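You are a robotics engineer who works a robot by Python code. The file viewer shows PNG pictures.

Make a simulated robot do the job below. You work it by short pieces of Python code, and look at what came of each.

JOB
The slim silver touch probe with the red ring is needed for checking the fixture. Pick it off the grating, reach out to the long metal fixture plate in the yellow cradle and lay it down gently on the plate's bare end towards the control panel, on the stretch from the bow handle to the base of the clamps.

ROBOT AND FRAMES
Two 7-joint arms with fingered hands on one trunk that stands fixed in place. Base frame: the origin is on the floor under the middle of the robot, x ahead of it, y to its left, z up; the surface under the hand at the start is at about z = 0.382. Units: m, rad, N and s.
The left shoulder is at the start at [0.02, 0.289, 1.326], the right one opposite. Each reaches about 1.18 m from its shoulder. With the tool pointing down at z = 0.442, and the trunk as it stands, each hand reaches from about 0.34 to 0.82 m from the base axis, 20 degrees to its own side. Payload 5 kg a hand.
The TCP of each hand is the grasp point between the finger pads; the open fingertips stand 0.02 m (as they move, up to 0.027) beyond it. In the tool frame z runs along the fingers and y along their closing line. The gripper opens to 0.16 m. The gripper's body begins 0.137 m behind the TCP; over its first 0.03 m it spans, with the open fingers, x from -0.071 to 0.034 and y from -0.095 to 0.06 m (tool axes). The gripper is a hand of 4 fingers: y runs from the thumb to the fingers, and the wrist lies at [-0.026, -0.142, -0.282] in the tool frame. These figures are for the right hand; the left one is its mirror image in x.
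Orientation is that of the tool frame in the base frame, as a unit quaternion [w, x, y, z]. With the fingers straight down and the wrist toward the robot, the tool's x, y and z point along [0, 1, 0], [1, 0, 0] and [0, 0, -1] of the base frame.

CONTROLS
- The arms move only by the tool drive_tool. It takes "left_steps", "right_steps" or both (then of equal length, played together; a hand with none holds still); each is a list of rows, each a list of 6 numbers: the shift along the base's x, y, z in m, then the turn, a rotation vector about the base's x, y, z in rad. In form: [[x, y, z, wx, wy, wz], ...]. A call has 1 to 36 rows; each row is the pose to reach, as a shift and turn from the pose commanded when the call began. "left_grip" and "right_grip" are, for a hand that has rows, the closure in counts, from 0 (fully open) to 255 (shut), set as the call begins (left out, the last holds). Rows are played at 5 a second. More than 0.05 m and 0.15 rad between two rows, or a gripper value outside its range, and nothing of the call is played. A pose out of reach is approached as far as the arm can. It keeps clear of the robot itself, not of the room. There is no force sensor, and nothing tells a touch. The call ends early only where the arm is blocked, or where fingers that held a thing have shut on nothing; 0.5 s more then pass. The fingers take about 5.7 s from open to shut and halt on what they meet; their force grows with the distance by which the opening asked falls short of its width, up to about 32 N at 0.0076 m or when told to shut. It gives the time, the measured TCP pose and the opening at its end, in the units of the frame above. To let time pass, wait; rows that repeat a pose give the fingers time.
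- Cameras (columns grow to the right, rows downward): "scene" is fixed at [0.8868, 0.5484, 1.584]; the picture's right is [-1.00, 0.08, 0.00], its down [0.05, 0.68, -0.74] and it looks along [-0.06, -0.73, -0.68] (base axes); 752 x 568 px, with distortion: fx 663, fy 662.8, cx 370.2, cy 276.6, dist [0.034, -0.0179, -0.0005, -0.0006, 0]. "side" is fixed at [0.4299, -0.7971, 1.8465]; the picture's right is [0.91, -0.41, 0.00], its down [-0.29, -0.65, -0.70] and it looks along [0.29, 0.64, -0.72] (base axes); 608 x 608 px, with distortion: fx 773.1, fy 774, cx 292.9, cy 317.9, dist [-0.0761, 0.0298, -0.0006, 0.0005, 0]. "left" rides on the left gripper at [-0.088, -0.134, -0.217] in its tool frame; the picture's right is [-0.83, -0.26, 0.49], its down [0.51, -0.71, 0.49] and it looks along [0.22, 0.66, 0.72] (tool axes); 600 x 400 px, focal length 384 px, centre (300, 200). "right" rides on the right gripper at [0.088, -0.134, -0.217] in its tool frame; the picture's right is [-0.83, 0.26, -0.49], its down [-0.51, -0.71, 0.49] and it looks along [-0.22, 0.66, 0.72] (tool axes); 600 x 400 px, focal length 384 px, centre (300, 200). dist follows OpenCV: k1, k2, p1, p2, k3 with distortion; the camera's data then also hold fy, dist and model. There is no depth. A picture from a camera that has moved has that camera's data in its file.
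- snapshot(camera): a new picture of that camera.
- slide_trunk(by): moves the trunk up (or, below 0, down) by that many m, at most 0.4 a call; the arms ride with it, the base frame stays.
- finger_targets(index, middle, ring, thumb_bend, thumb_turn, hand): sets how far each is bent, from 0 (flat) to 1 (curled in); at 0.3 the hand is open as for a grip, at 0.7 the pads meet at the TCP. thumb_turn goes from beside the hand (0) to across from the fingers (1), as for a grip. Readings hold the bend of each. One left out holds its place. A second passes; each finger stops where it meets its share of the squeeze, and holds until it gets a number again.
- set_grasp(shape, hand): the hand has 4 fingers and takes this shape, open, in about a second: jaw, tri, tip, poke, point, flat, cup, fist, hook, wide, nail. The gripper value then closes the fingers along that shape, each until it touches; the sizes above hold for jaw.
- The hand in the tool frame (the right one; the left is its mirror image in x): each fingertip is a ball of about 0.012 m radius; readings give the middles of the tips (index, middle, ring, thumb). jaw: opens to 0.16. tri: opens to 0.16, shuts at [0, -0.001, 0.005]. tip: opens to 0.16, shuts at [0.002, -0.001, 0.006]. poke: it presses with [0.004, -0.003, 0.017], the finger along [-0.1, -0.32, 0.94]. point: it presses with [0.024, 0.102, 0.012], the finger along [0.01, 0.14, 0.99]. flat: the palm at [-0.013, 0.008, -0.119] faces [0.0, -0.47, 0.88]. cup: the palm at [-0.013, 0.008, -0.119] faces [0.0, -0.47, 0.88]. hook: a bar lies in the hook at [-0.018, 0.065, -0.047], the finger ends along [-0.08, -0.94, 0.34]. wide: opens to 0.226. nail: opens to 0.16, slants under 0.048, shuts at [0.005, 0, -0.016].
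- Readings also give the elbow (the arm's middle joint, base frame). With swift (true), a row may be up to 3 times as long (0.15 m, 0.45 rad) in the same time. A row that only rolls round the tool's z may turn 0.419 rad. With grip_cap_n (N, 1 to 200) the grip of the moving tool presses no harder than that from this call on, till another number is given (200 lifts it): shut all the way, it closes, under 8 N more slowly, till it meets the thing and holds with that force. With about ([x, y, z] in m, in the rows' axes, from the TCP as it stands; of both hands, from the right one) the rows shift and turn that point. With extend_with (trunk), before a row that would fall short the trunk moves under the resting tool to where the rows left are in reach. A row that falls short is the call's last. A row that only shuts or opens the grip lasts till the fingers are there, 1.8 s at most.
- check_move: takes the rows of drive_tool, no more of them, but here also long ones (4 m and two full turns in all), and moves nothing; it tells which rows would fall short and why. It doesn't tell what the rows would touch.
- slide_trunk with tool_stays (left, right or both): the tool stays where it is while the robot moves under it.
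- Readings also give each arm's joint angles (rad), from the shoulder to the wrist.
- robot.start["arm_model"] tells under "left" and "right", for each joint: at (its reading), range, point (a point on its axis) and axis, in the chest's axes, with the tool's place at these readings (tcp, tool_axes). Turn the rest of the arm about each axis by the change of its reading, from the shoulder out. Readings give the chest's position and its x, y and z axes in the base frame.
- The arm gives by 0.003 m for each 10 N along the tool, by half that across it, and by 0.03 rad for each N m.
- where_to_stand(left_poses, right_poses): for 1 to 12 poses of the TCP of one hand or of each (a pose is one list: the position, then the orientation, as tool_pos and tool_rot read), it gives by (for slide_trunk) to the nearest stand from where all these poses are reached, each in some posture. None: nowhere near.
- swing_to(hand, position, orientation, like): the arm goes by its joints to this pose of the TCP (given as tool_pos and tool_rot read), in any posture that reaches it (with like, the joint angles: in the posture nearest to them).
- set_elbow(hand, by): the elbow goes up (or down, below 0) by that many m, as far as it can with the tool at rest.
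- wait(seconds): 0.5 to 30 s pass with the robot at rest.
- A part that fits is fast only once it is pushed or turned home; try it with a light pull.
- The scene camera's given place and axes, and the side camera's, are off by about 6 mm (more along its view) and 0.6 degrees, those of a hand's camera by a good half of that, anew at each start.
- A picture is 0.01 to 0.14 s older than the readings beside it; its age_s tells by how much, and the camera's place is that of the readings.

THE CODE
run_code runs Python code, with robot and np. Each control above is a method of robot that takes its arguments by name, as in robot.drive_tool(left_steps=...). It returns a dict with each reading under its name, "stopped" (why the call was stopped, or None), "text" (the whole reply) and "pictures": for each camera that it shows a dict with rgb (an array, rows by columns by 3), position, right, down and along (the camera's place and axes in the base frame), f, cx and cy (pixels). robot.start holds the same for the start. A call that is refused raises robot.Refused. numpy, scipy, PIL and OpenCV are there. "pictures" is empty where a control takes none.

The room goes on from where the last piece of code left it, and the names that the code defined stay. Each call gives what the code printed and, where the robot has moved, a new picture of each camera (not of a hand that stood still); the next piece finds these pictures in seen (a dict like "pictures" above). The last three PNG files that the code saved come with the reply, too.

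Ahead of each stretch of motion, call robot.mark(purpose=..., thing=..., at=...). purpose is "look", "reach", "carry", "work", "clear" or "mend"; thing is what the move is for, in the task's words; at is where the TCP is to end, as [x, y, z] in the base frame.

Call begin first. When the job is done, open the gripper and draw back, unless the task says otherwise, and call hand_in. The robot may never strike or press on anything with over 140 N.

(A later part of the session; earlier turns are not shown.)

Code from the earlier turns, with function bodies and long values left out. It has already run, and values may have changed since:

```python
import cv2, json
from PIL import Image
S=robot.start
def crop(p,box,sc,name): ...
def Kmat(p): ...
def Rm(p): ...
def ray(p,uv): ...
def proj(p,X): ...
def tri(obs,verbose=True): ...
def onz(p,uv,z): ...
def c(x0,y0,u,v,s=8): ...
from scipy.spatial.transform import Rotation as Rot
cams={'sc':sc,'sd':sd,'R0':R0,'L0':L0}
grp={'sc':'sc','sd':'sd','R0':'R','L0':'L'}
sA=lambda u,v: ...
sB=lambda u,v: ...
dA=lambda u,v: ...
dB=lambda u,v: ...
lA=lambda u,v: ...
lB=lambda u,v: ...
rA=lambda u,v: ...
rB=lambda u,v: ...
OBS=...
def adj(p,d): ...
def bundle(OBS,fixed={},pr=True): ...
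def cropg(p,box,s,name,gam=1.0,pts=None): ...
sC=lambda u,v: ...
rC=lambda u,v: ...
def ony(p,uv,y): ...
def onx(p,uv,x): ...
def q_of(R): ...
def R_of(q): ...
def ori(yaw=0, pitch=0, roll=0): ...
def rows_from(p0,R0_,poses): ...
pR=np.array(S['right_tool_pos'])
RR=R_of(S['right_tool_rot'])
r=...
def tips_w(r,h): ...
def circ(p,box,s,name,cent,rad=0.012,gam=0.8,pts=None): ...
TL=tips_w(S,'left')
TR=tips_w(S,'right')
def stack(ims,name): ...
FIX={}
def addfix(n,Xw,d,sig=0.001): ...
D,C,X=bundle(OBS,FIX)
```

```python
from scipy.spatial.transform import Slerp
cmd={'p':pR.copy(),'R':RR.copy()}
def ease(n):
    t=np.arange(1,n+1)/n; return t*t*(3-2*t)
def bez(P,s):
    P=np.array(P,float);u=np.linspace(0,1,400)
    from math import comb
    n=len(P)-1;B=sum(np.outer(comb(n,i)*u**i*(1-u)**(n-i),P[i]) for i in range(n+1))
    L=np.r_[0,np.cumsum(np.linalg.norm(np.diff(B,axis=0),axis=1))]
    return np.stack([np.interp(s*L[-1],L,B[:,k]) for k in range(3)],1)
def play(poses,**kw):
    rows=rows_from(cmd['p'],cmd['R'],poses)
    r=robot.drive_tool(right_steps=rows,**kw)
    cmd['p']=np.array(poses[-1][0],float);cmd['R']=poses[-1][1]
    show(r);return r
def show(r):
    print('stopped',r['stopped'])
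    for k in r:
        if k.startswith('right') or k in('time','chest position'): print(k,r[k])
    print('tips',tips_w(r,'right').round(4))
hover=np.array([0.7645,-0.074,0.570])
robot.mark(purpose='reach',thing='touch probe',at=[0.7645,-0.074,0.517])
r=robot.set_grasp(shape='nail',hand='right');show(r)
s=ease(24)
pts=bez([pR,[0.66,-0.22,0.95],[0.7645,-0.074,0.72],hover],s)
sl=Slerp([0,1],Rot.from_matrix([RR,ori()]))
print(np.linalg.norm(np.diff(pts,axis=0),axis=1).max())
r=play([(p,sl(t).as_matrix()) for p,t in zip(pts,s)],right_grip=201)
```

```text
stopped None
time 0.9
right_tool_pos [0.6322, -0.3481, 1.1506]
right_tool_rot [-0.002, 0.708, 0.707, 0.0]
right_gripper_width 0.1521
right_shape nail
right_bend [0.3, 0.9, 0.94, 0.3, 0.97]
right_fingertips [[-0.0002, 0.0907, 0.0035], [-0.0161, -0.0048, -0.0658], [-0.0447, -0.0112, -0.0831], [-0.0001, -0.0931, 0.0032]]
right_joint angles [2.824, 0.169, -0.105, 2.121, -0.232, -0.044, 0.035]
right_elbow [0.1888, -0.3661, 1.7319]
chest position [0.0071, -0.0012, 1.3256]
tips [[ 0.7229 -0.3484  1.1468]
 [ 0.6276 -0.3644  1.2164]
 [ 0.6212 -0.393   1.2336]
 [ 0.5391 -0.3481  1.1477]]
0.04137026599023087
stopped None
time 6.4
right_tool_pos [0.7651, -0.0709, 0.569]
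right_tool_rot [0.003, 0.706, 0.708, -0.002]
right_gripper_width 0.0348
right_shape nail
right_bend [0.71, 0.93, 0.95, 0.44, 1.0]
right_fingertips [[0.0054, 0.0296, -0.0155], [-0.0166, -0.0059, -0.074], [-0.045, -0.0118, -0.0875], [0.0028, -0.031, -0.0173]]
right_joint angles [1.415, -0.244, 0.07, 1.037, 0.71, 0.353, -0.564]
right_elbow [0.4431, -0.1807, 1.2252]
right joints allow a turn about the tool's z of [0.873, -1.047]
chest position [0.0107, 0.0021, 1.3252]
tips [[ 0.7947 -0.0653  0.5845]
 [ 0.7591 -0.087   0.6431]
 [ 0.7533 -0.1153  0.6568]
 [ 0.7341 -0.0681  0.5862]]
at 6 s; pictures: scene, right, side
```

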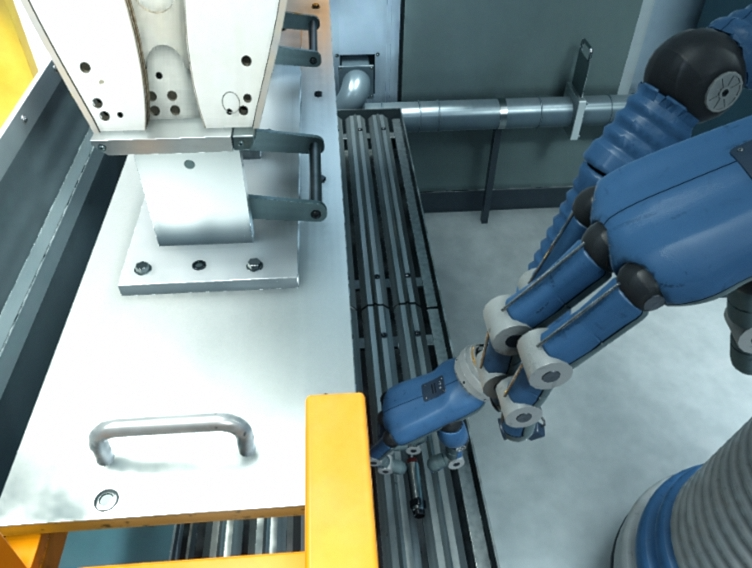

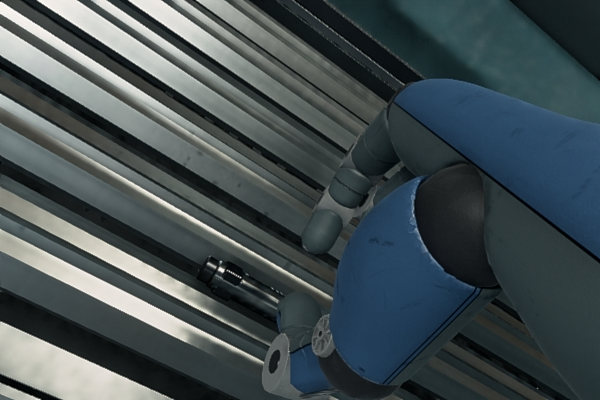

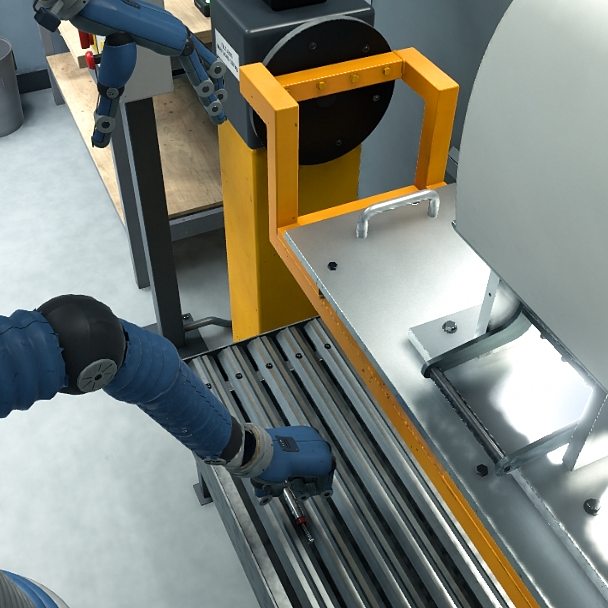

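```python
r1=r;P1=dict(seen)
T1=tips_w(r1,'right')
cams['R1']=P1['right'];grp['R1']='R'
s1=adj(P1['scene'],D['sc']);d1=adj(P1['side'],D['sd']);R1=adj(P1['right'],D['R'])
ax=np.array([X['back']+(X['ball']-X['back'])*t for t in np.linspace(0,1,11)])
circ(s1,(360,420,480,530),9,'a.png',T1[[0,3]],gam=0.6,pts=ax)
circ(R1,(180,190,380,400),5,'b.png',T1[[0,3]],gam=0.6,pts=ax)
circ(d1,(240,440,350,550),9,'c.png',T1[[0,3]],gam=0.6,pts=ax)
print(P1['right']['position'])
```

```text
[0.6305 0.0164 0.7859]
at 6 s; pictures: a.png, b.png, c.png
```

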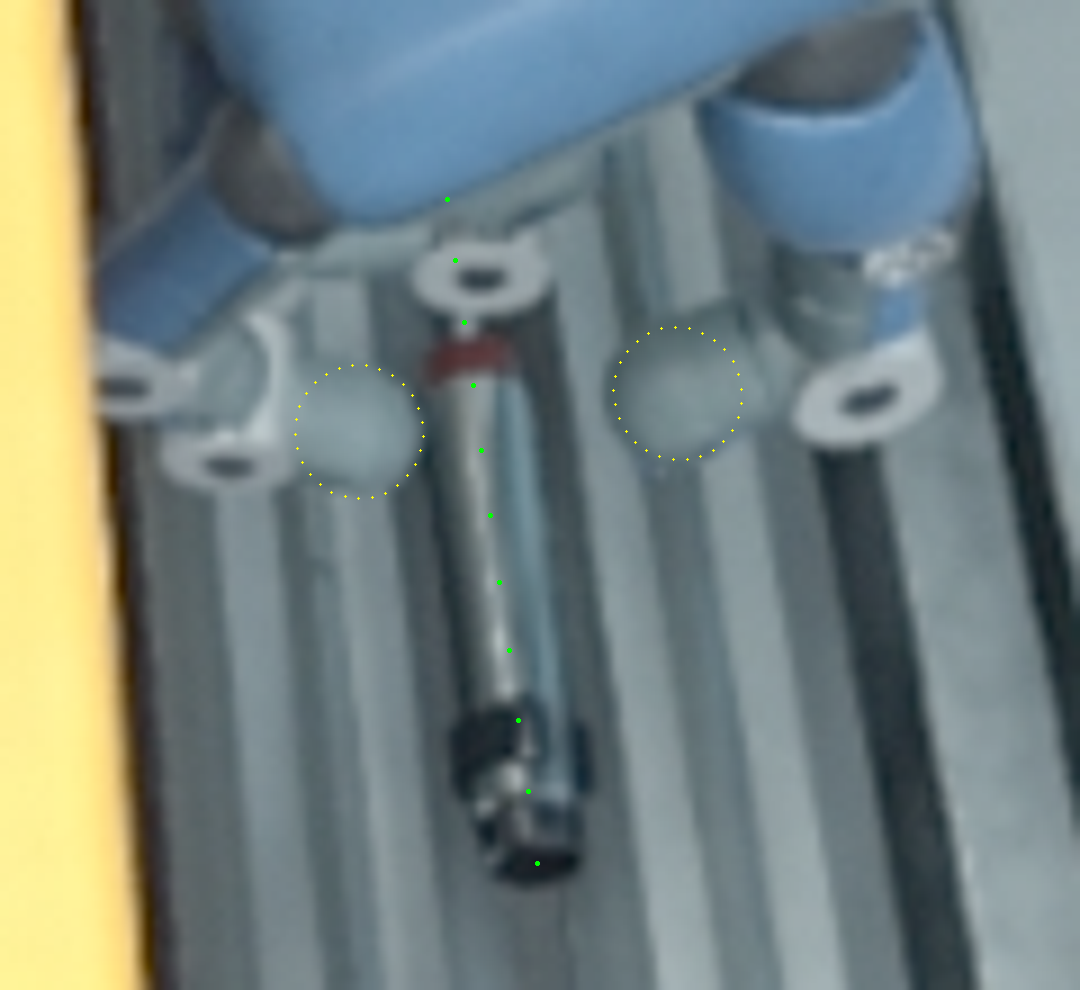

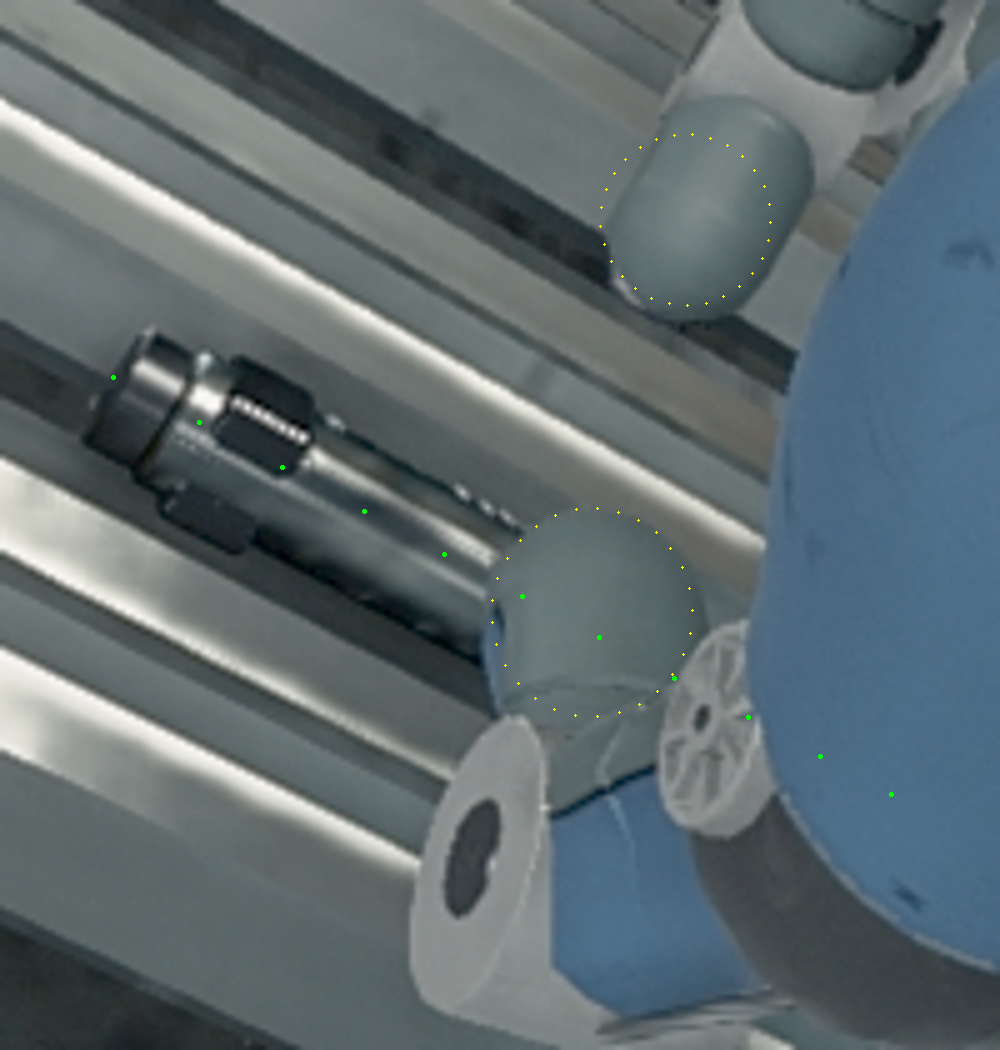

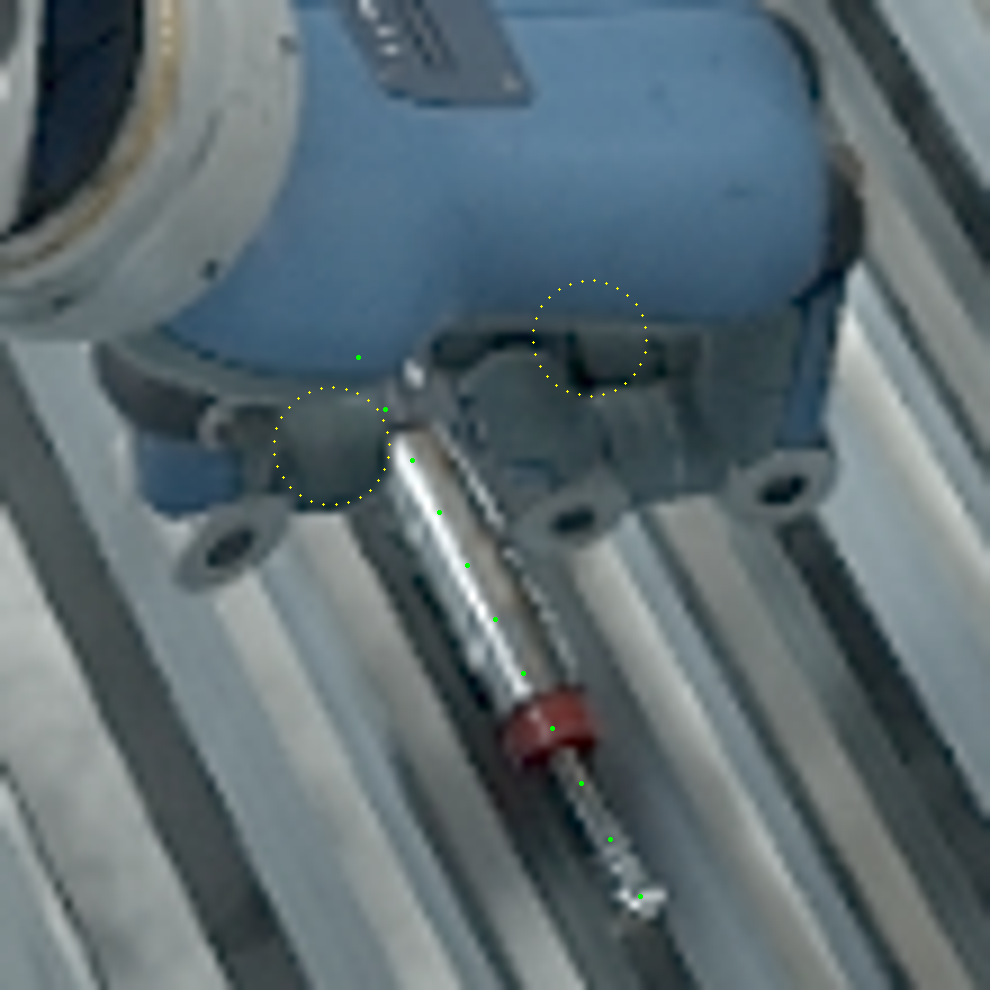

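```python
def snap(cam,n=6):
    ps=[robot.snapshot(camera=cam)['pictures'][cam] for _ in range(n)]
    p=dict(ps[-1]);p['rgb']=np.mean([q['rgb'] for q in ps],0);return p
g={'scene':'sc','side':'sd','right':'R','left':'L'}
def snapa(cam,n=6): return adj(snap(cam,n),D[g[cam]])
R1=snapa('right');s1=snapa('scene');d1=snapa('side')
def rect(p,z,xr,yr,res=0.0001,gam=0.55):
    xs=np.arange(*xr,res);ys=np.arange(yr[1],yr[0],-res)
    XX,YY=np.meshgrid(xs,ys);W=np.stack([XX,YY,np.full_like(XX,z)],-1).reshape(-1,3)
    cc=(W-p['position'])@Rm(p);x=cc[:,0]/cc[:,2];y=cc[:,1]/cc[:,2];k=p.get('dist',np.zeros(5));r2=x*x+y*y
    f=1+k[0]*r2+k[1]*r2*r2;xd=x*f+2*k[2]*x*y+k[3]*(r2+2*x*x);yd=y*f+k[2]*(r2+2*y*y)+2*k[3]*x*y
    u=(p['f']*xd+p['cx']).reshape(XX.shape).astype(np.float32);v=(p.get('fy',p['f'])*yd+p['cy']).reshape(XX.shape).astype(np.float32)
    a=cv2.remap(p['rgb'].astype(np.float32),u,v,cv2.INTER_CUBIC).clip(0,255)
    return Image.fromarray(((a/255)**gam*255).astype(np.uint8))
rect(R1,0.518,(0.705,0.825),(-0.08,0.02)).save('a.png')
stack([rect(s1,0.518,(0.705,0.825),(-0.05,0.01)),rect(d1,0.518,(0.705,0.825),(-0.13,-0.08))],'b.png')
stack([circ(s1,(480,385,560,450),10,None,[]),circ(d1,(85,120,125,155),16,None,[])],'c.png')
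```

```text
at 6 s; pictures: a.png, b.png, c.png
```

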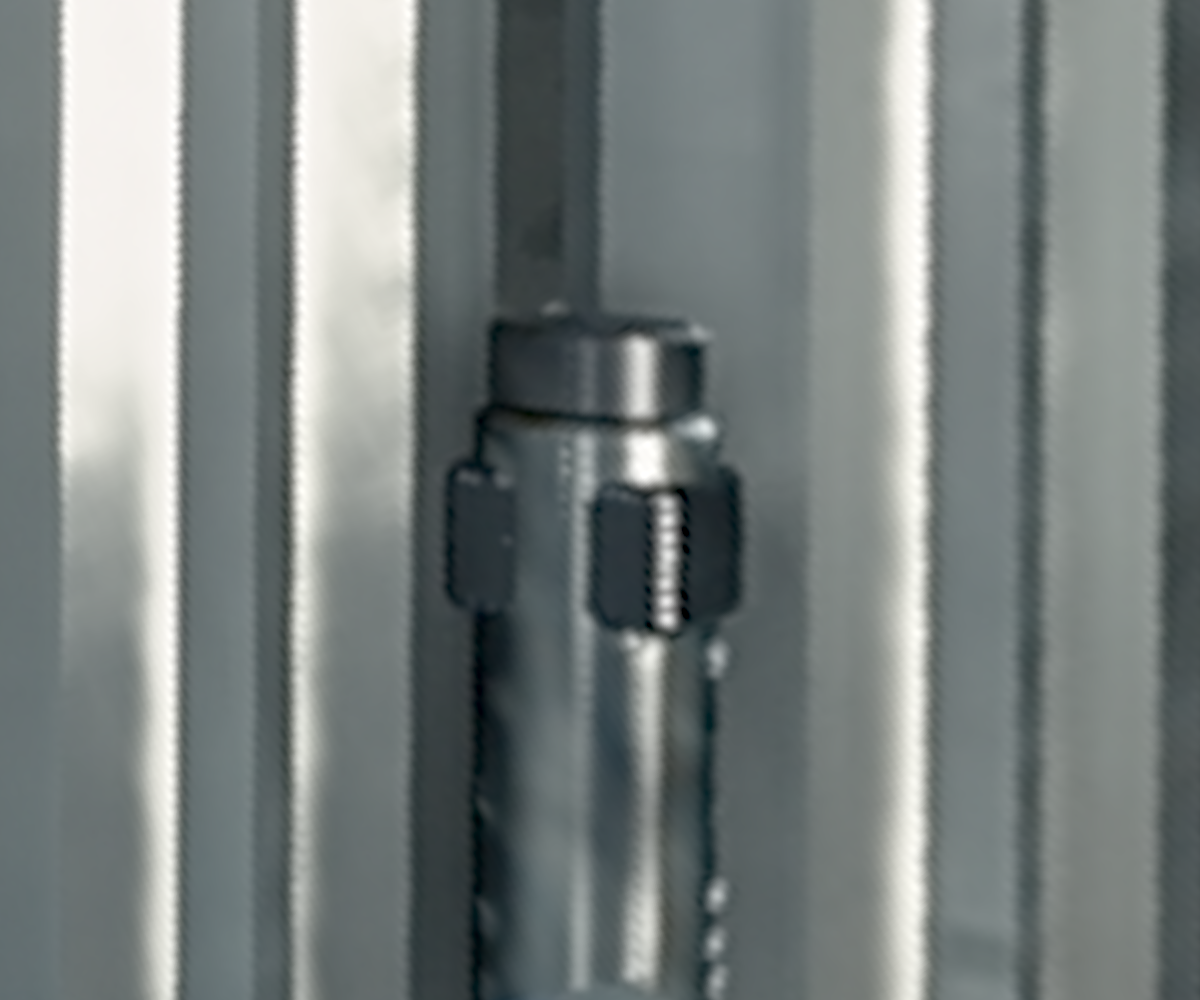

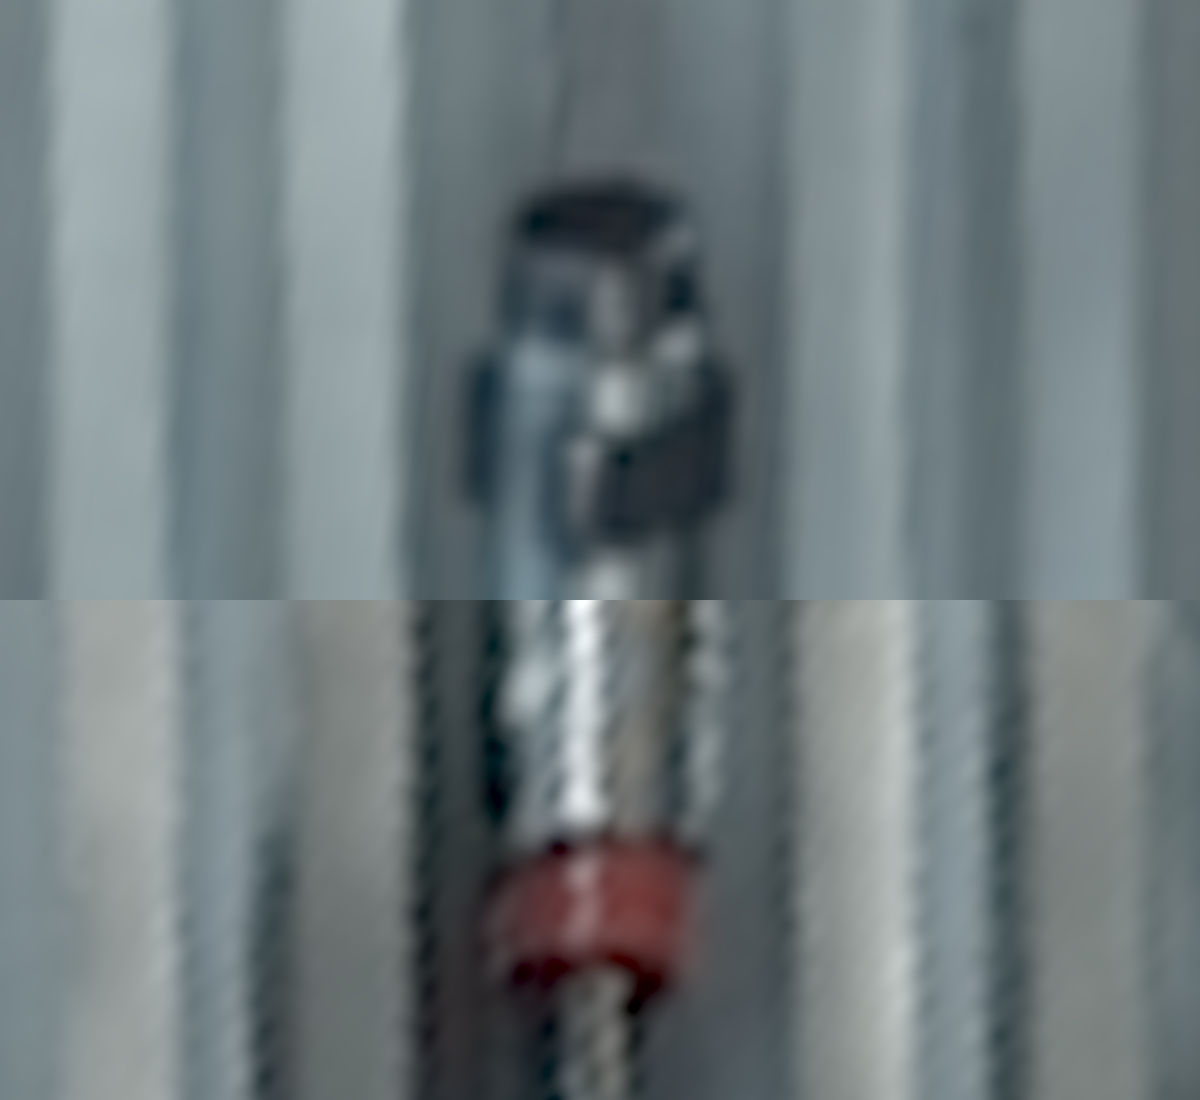

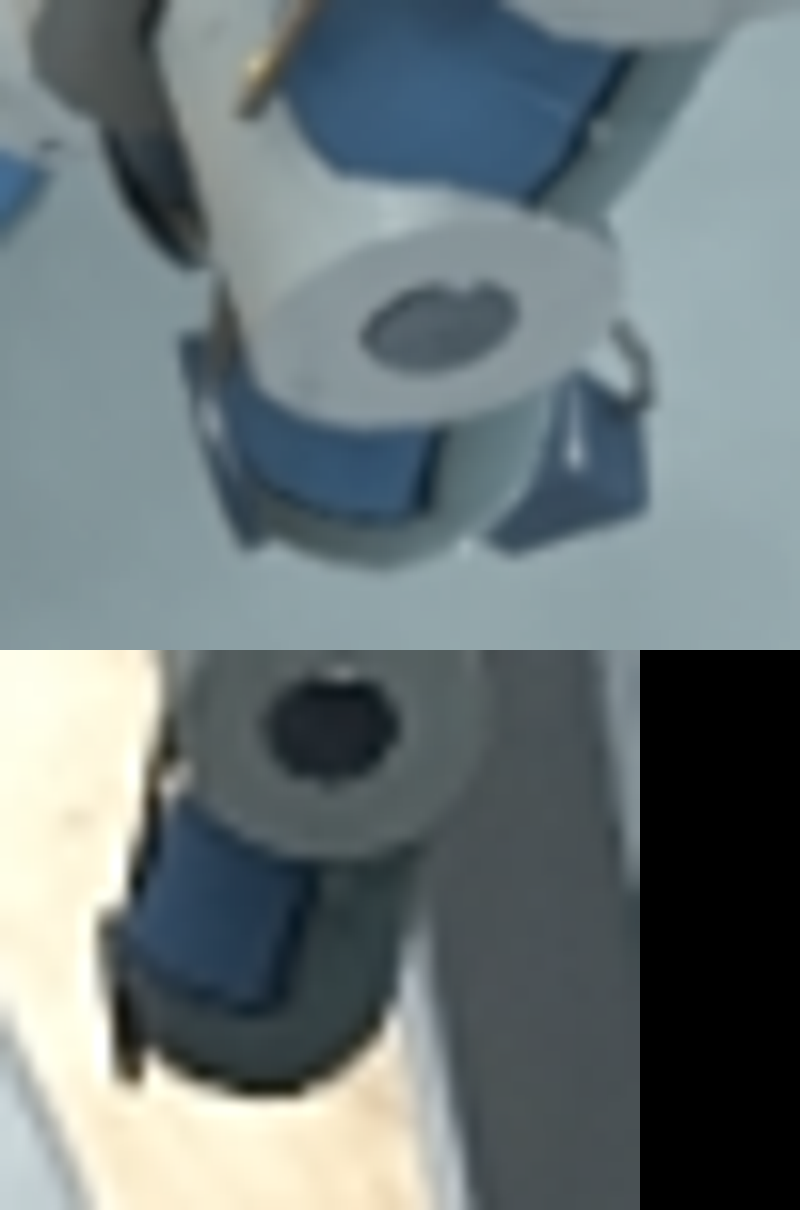

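```python
h1=tri([(s1,c(360,420,868,400,9)),(R1,c(180,190,472,857,5))])
print('thumb ball',T1[3],'hub',h1,'slant',np.degrees(np.arctan2(T1[3][0]-h1[0],h1[2]-T1[3][2])))
for y in [-0.080,-0.084,-0.088]:
    h2=ony(d1,c(240,440,230,547,9),y);print(h2,np.degrees(np.arctan2(T1[3][0]-h2[0],h2[2]-T1[3][2])))
for y in [-0.050,-0.053]:
    h2=ony(s1,c(360,420,228,466,9),y);print('index',h2,np.degrees(np.arctan2(h2[0]-T1[0][0],h2[2]-T1[0][2])))
circ(R1,(290,200,360,270),14,'a.png',T1[[0]],gam=0.5)
stack([circ(s1,(365,445,475,485),11,None,[],gam=0.6),circ(C['sc'],(415,50,470,95),16,None,[],gam=0.6)],'b.png')
circ(d1,(195,90,240,135),20,'c.png',[],gam=0.6)
```

```text
[ 0.6997 -0.0606  0.5921] [array([0., 0.]), array([0.1, 0. ])]
thumb ball [ 0.73406761 -0.06806562  0.58623621] hub [ 0.69969547 -0.06056287  0.59210829] slant 80.30526474404495
[ 0.70578495 -0.08        0.58357943] 95.36642490999559
[ 0.70424893 -0.084       0.59063975] 81.59943324429196
[ 0.7027129  -0.088       0.59770007] 69.91665515864615
index [ 0.82105527 -0.05        0.60094512] 58.07791850421176
index [ 0.82070613 -0.053       0.59598614] 66.2063131332163
at 6 s; pictures: a.png, b.png, c.png
```

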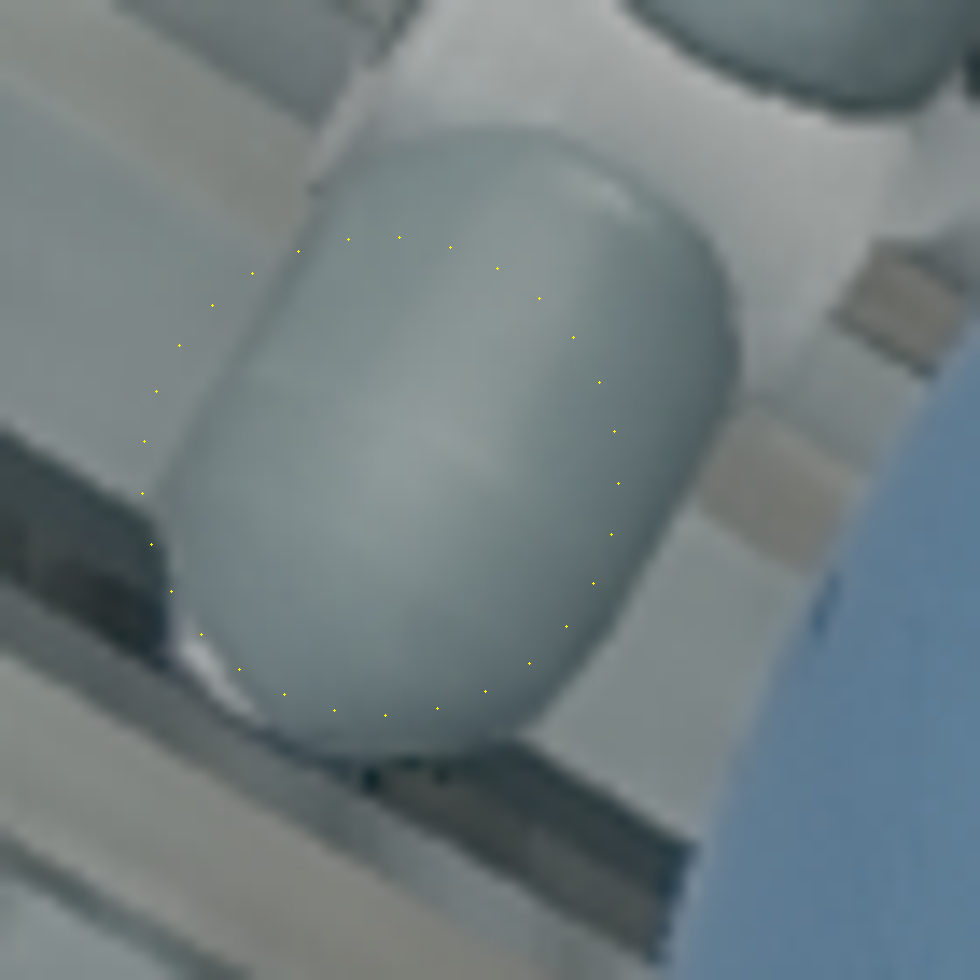

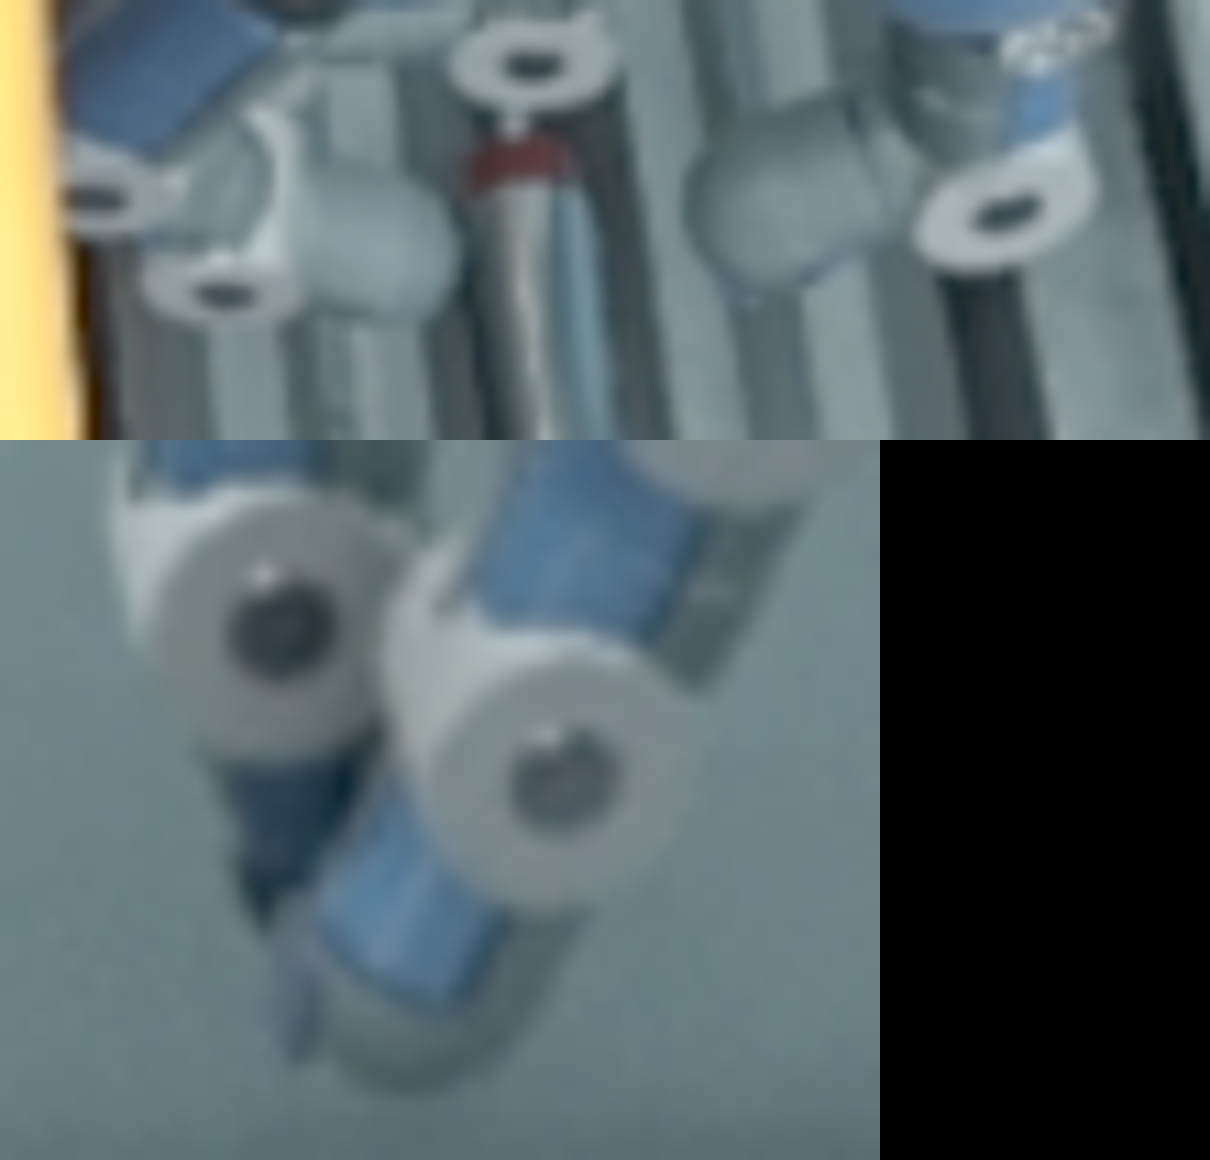

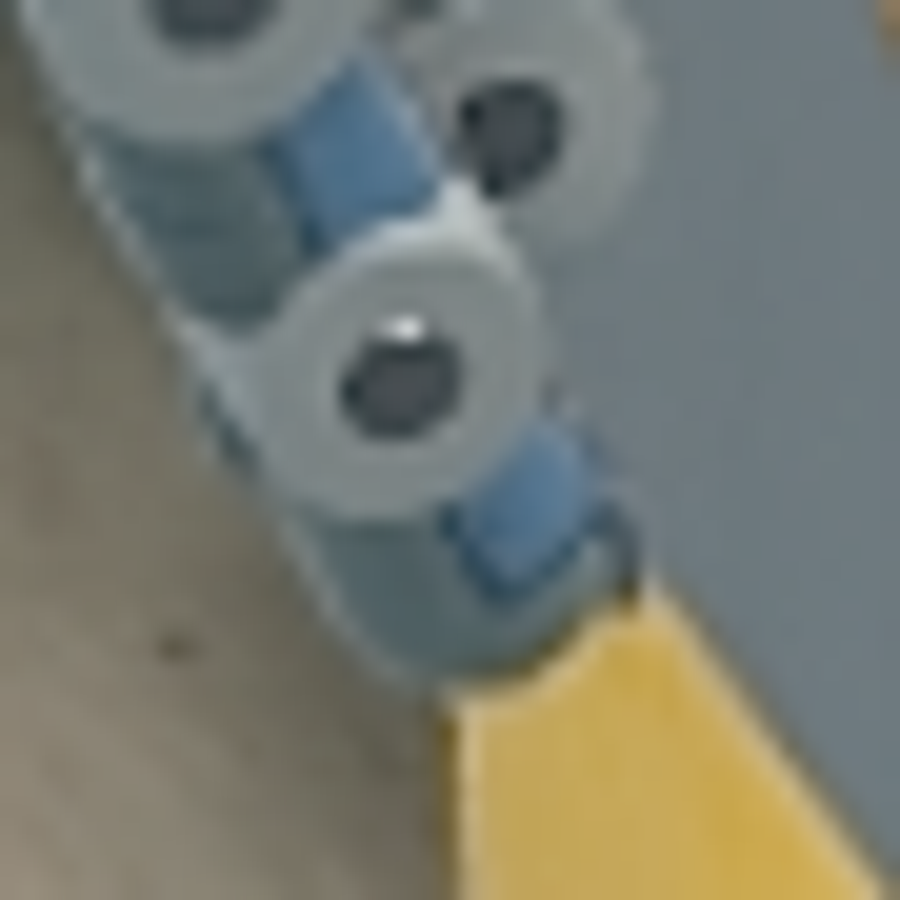

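```python
def line(p1,n,R1_=None,**kw):
    p0=cmd['p'].copy();R1_=cmd['R'] if R1_ is None else R1_
    sl=Slerp([0,1],Rot.from_matrix([cmd['R'],R1_]))
    return play([(p0+(np.array(p1)-p0)*t,sl(t).as_matrix()) for t in ease(n)],**kw)
grasp=np.array([0.7648,-0.0745,0.5170])
robot.mark(purpose='reach',thing='touch probe',at=grasp.tolist())
r2=line(grasp,8,right_grip=215)
def look(r,extra=None):
    T=tips_w(r,'right');a=snapa('scene',3);b=snapa('right',3);d=snapa('side',3)
    circ(a,(360,430,480,530),9,'a.png',T[[0,3]],gam=0.6,pts=ax)
    circ(b,(220,170,400,380),6,'b.png',T[[0,3]],gam=0.55,pts=ax)
    circ(d,(240,450,350,560),8,'c.png',T[[0,3]],gam=0.6,pts=ax)
    return a,b,d
V2=look(r2)
```

```text
stopped None
time 8.5
right_tool_pos [0.77, -0.0715, 0.5218]
right_tool_rot [0.006, 0.707, 0.707, 0.006]
right_gripper_width 0.0237
right_shape nail
right_bend [0.73, 0.93, 0.95, 0.5, 1.0]
right_fingertips [[0.0061, 0.0211, -0.017], [-0.0166, -0.0059, -0.074], [-0.045, -0.0118, -0.0875], [0.0026, -0.0259, -0.0172]]
right_joint angles [1.265, -0.257, 0.002, 0.831, 0.778, 0.304, -0.609]
right_elbow [0.4233, -0.1746, 1.1633]
right joints allow a turn about the tool's z of [0.0, 0.0]
chest position [0.0089, 0.001, 1.326]
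tips [[ 0.7908 -0.0654  0.5392]
 [ 0.7628 -0.0881  0.5957]
 [ 0.7567 -0.1165  0.6091]
 [ 0.7438 -0.0689  0.5386]]
at 9 s; pictures: scene, right, side, a.png, b.png, c.png
```

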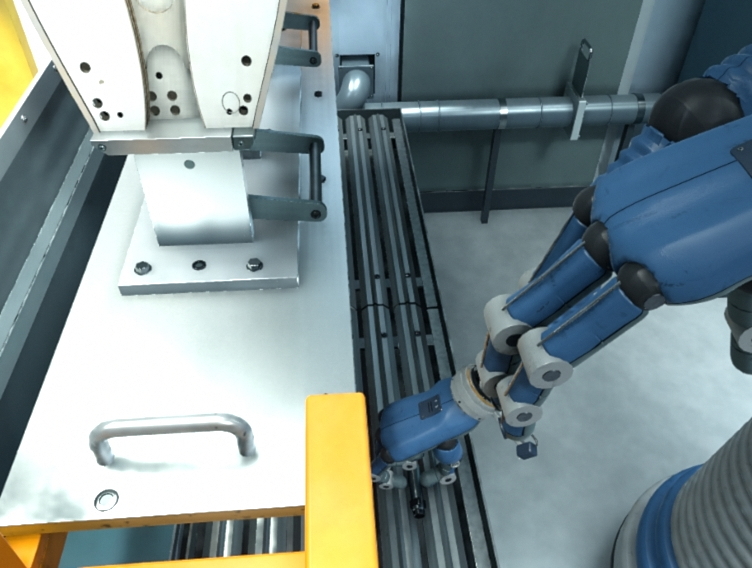

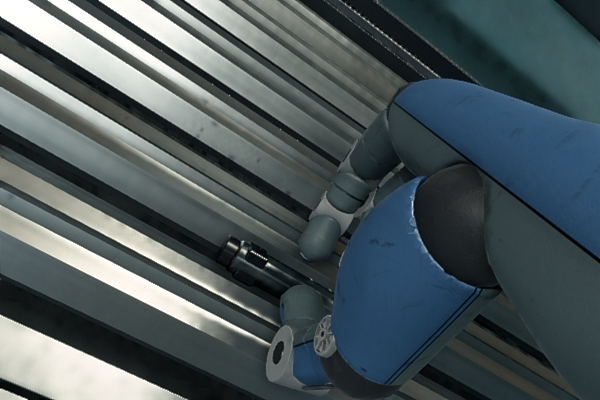

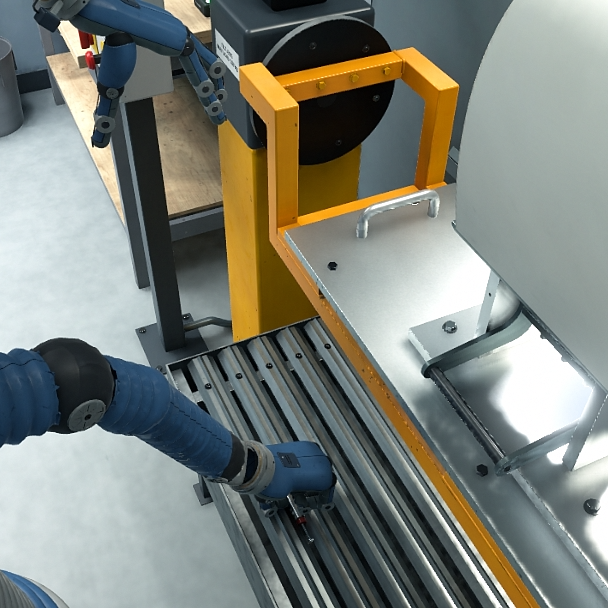

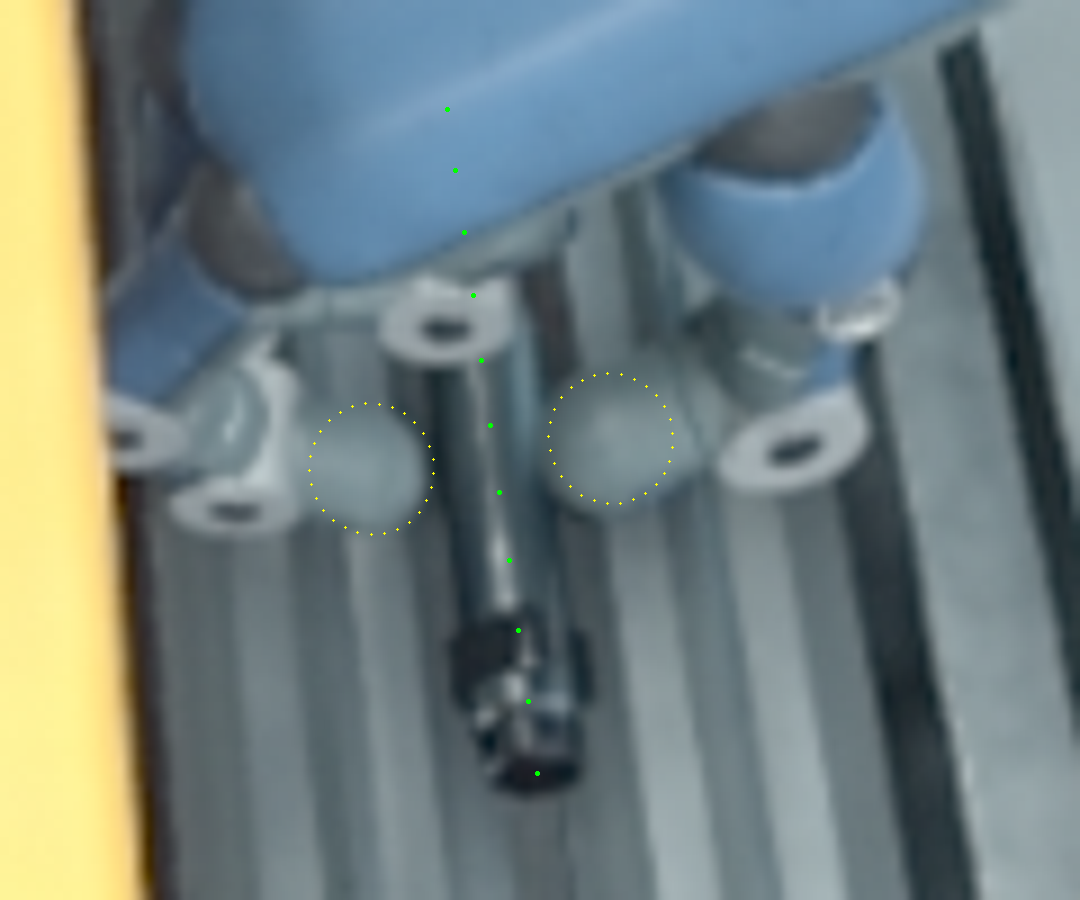

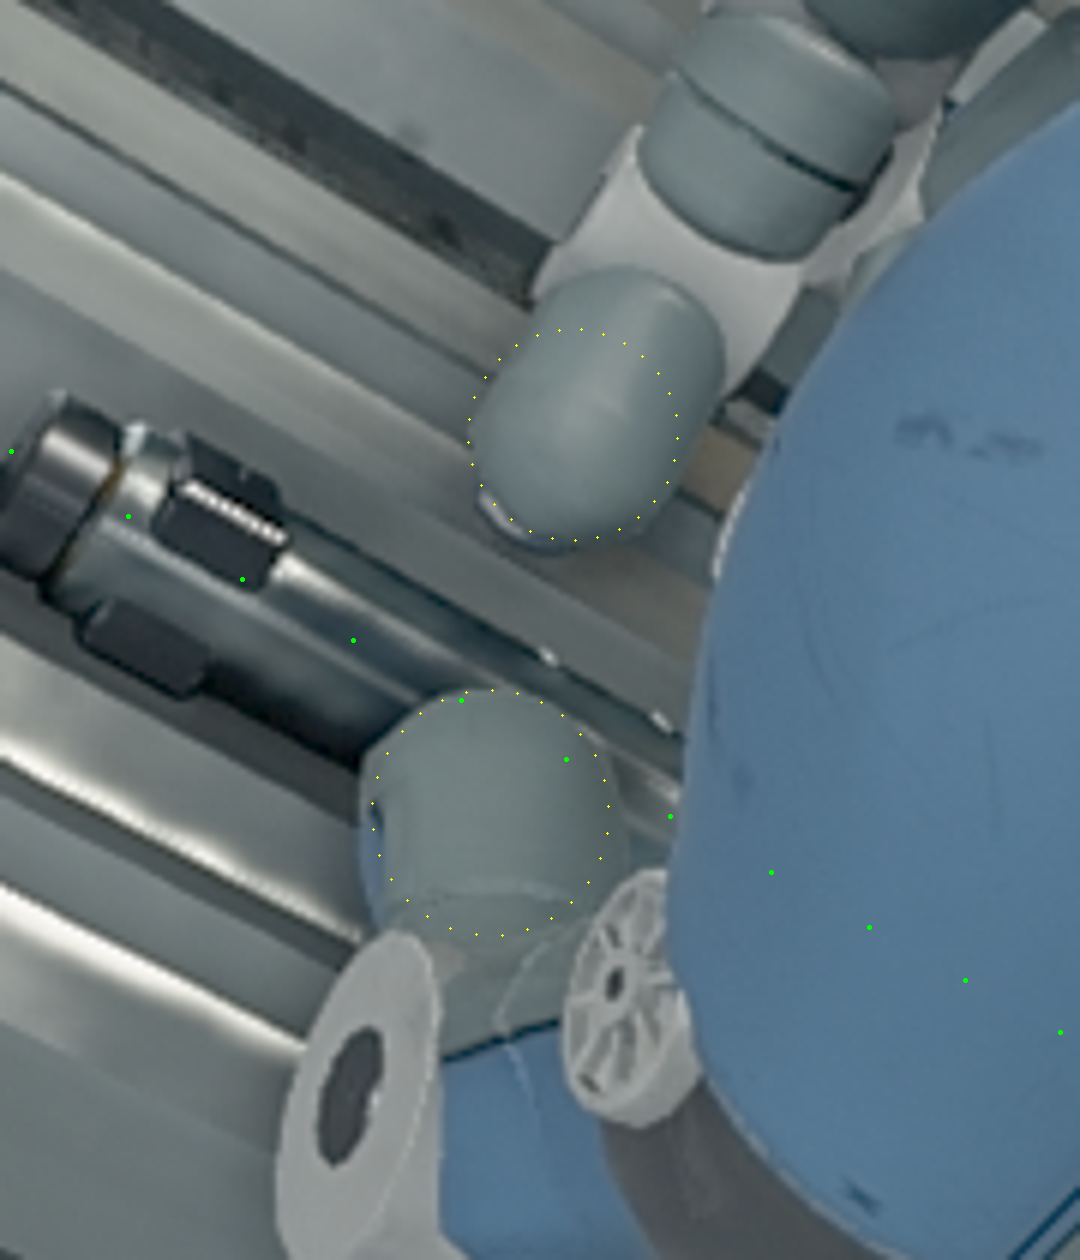

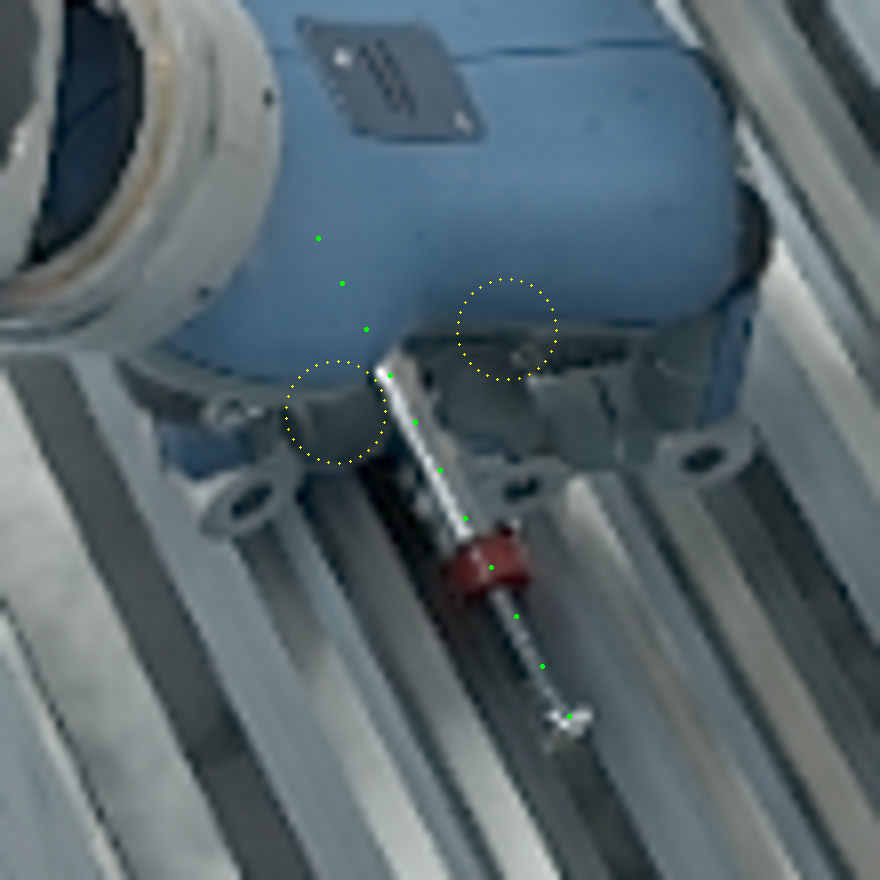

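```python
g2=grasp+[-0.002,0,-0.001]
robot.mark(purpose='reach',thing='touch probe',at=g2.tolist())
r3=play([(g2,ori())]*5,right_grip=255,grip_cap_n=10)
V3=look(r3)
```

```text
stopped None
time 10.2
right_tool_pos [0.7672, -0.0694, 0.5217]
right_tool_rot [0.003, 0.706, 0.708, 0.002]
right_gripper_width 0.0109
right_shape nail
right_bend [0.74, 0.96, 0.98, 0.55, 1.0]
right_fingertips [[0.0075, 0.0149, -0.0161], [-0.0141, -0.0058, -0.0798], [-0.0449, -0.0099, -0.0926], [0.0024, -0.0235, -0.0182]]
right_joint angles [1.269, -0.26, -0.003, 0.836, 0.792, 0.298, -0.618]
right_elbow [0.421, -0.1748, 1.1646]
right joints allow a turn about the tool's z of [0.0, -0.873]
chest position [0.0091, 0.0024, 1.3254]
tips [[ 0.782  -0.0618  0.5379]
 [ 0.7609 -0.0834  0.6015]
 [ 0.7568 -0.1142  0.6143]
 [ 0.7436 -0.067   0.5397]]
at 10 s; pictures: scene, right, side, a.png, b.png, c.png
```

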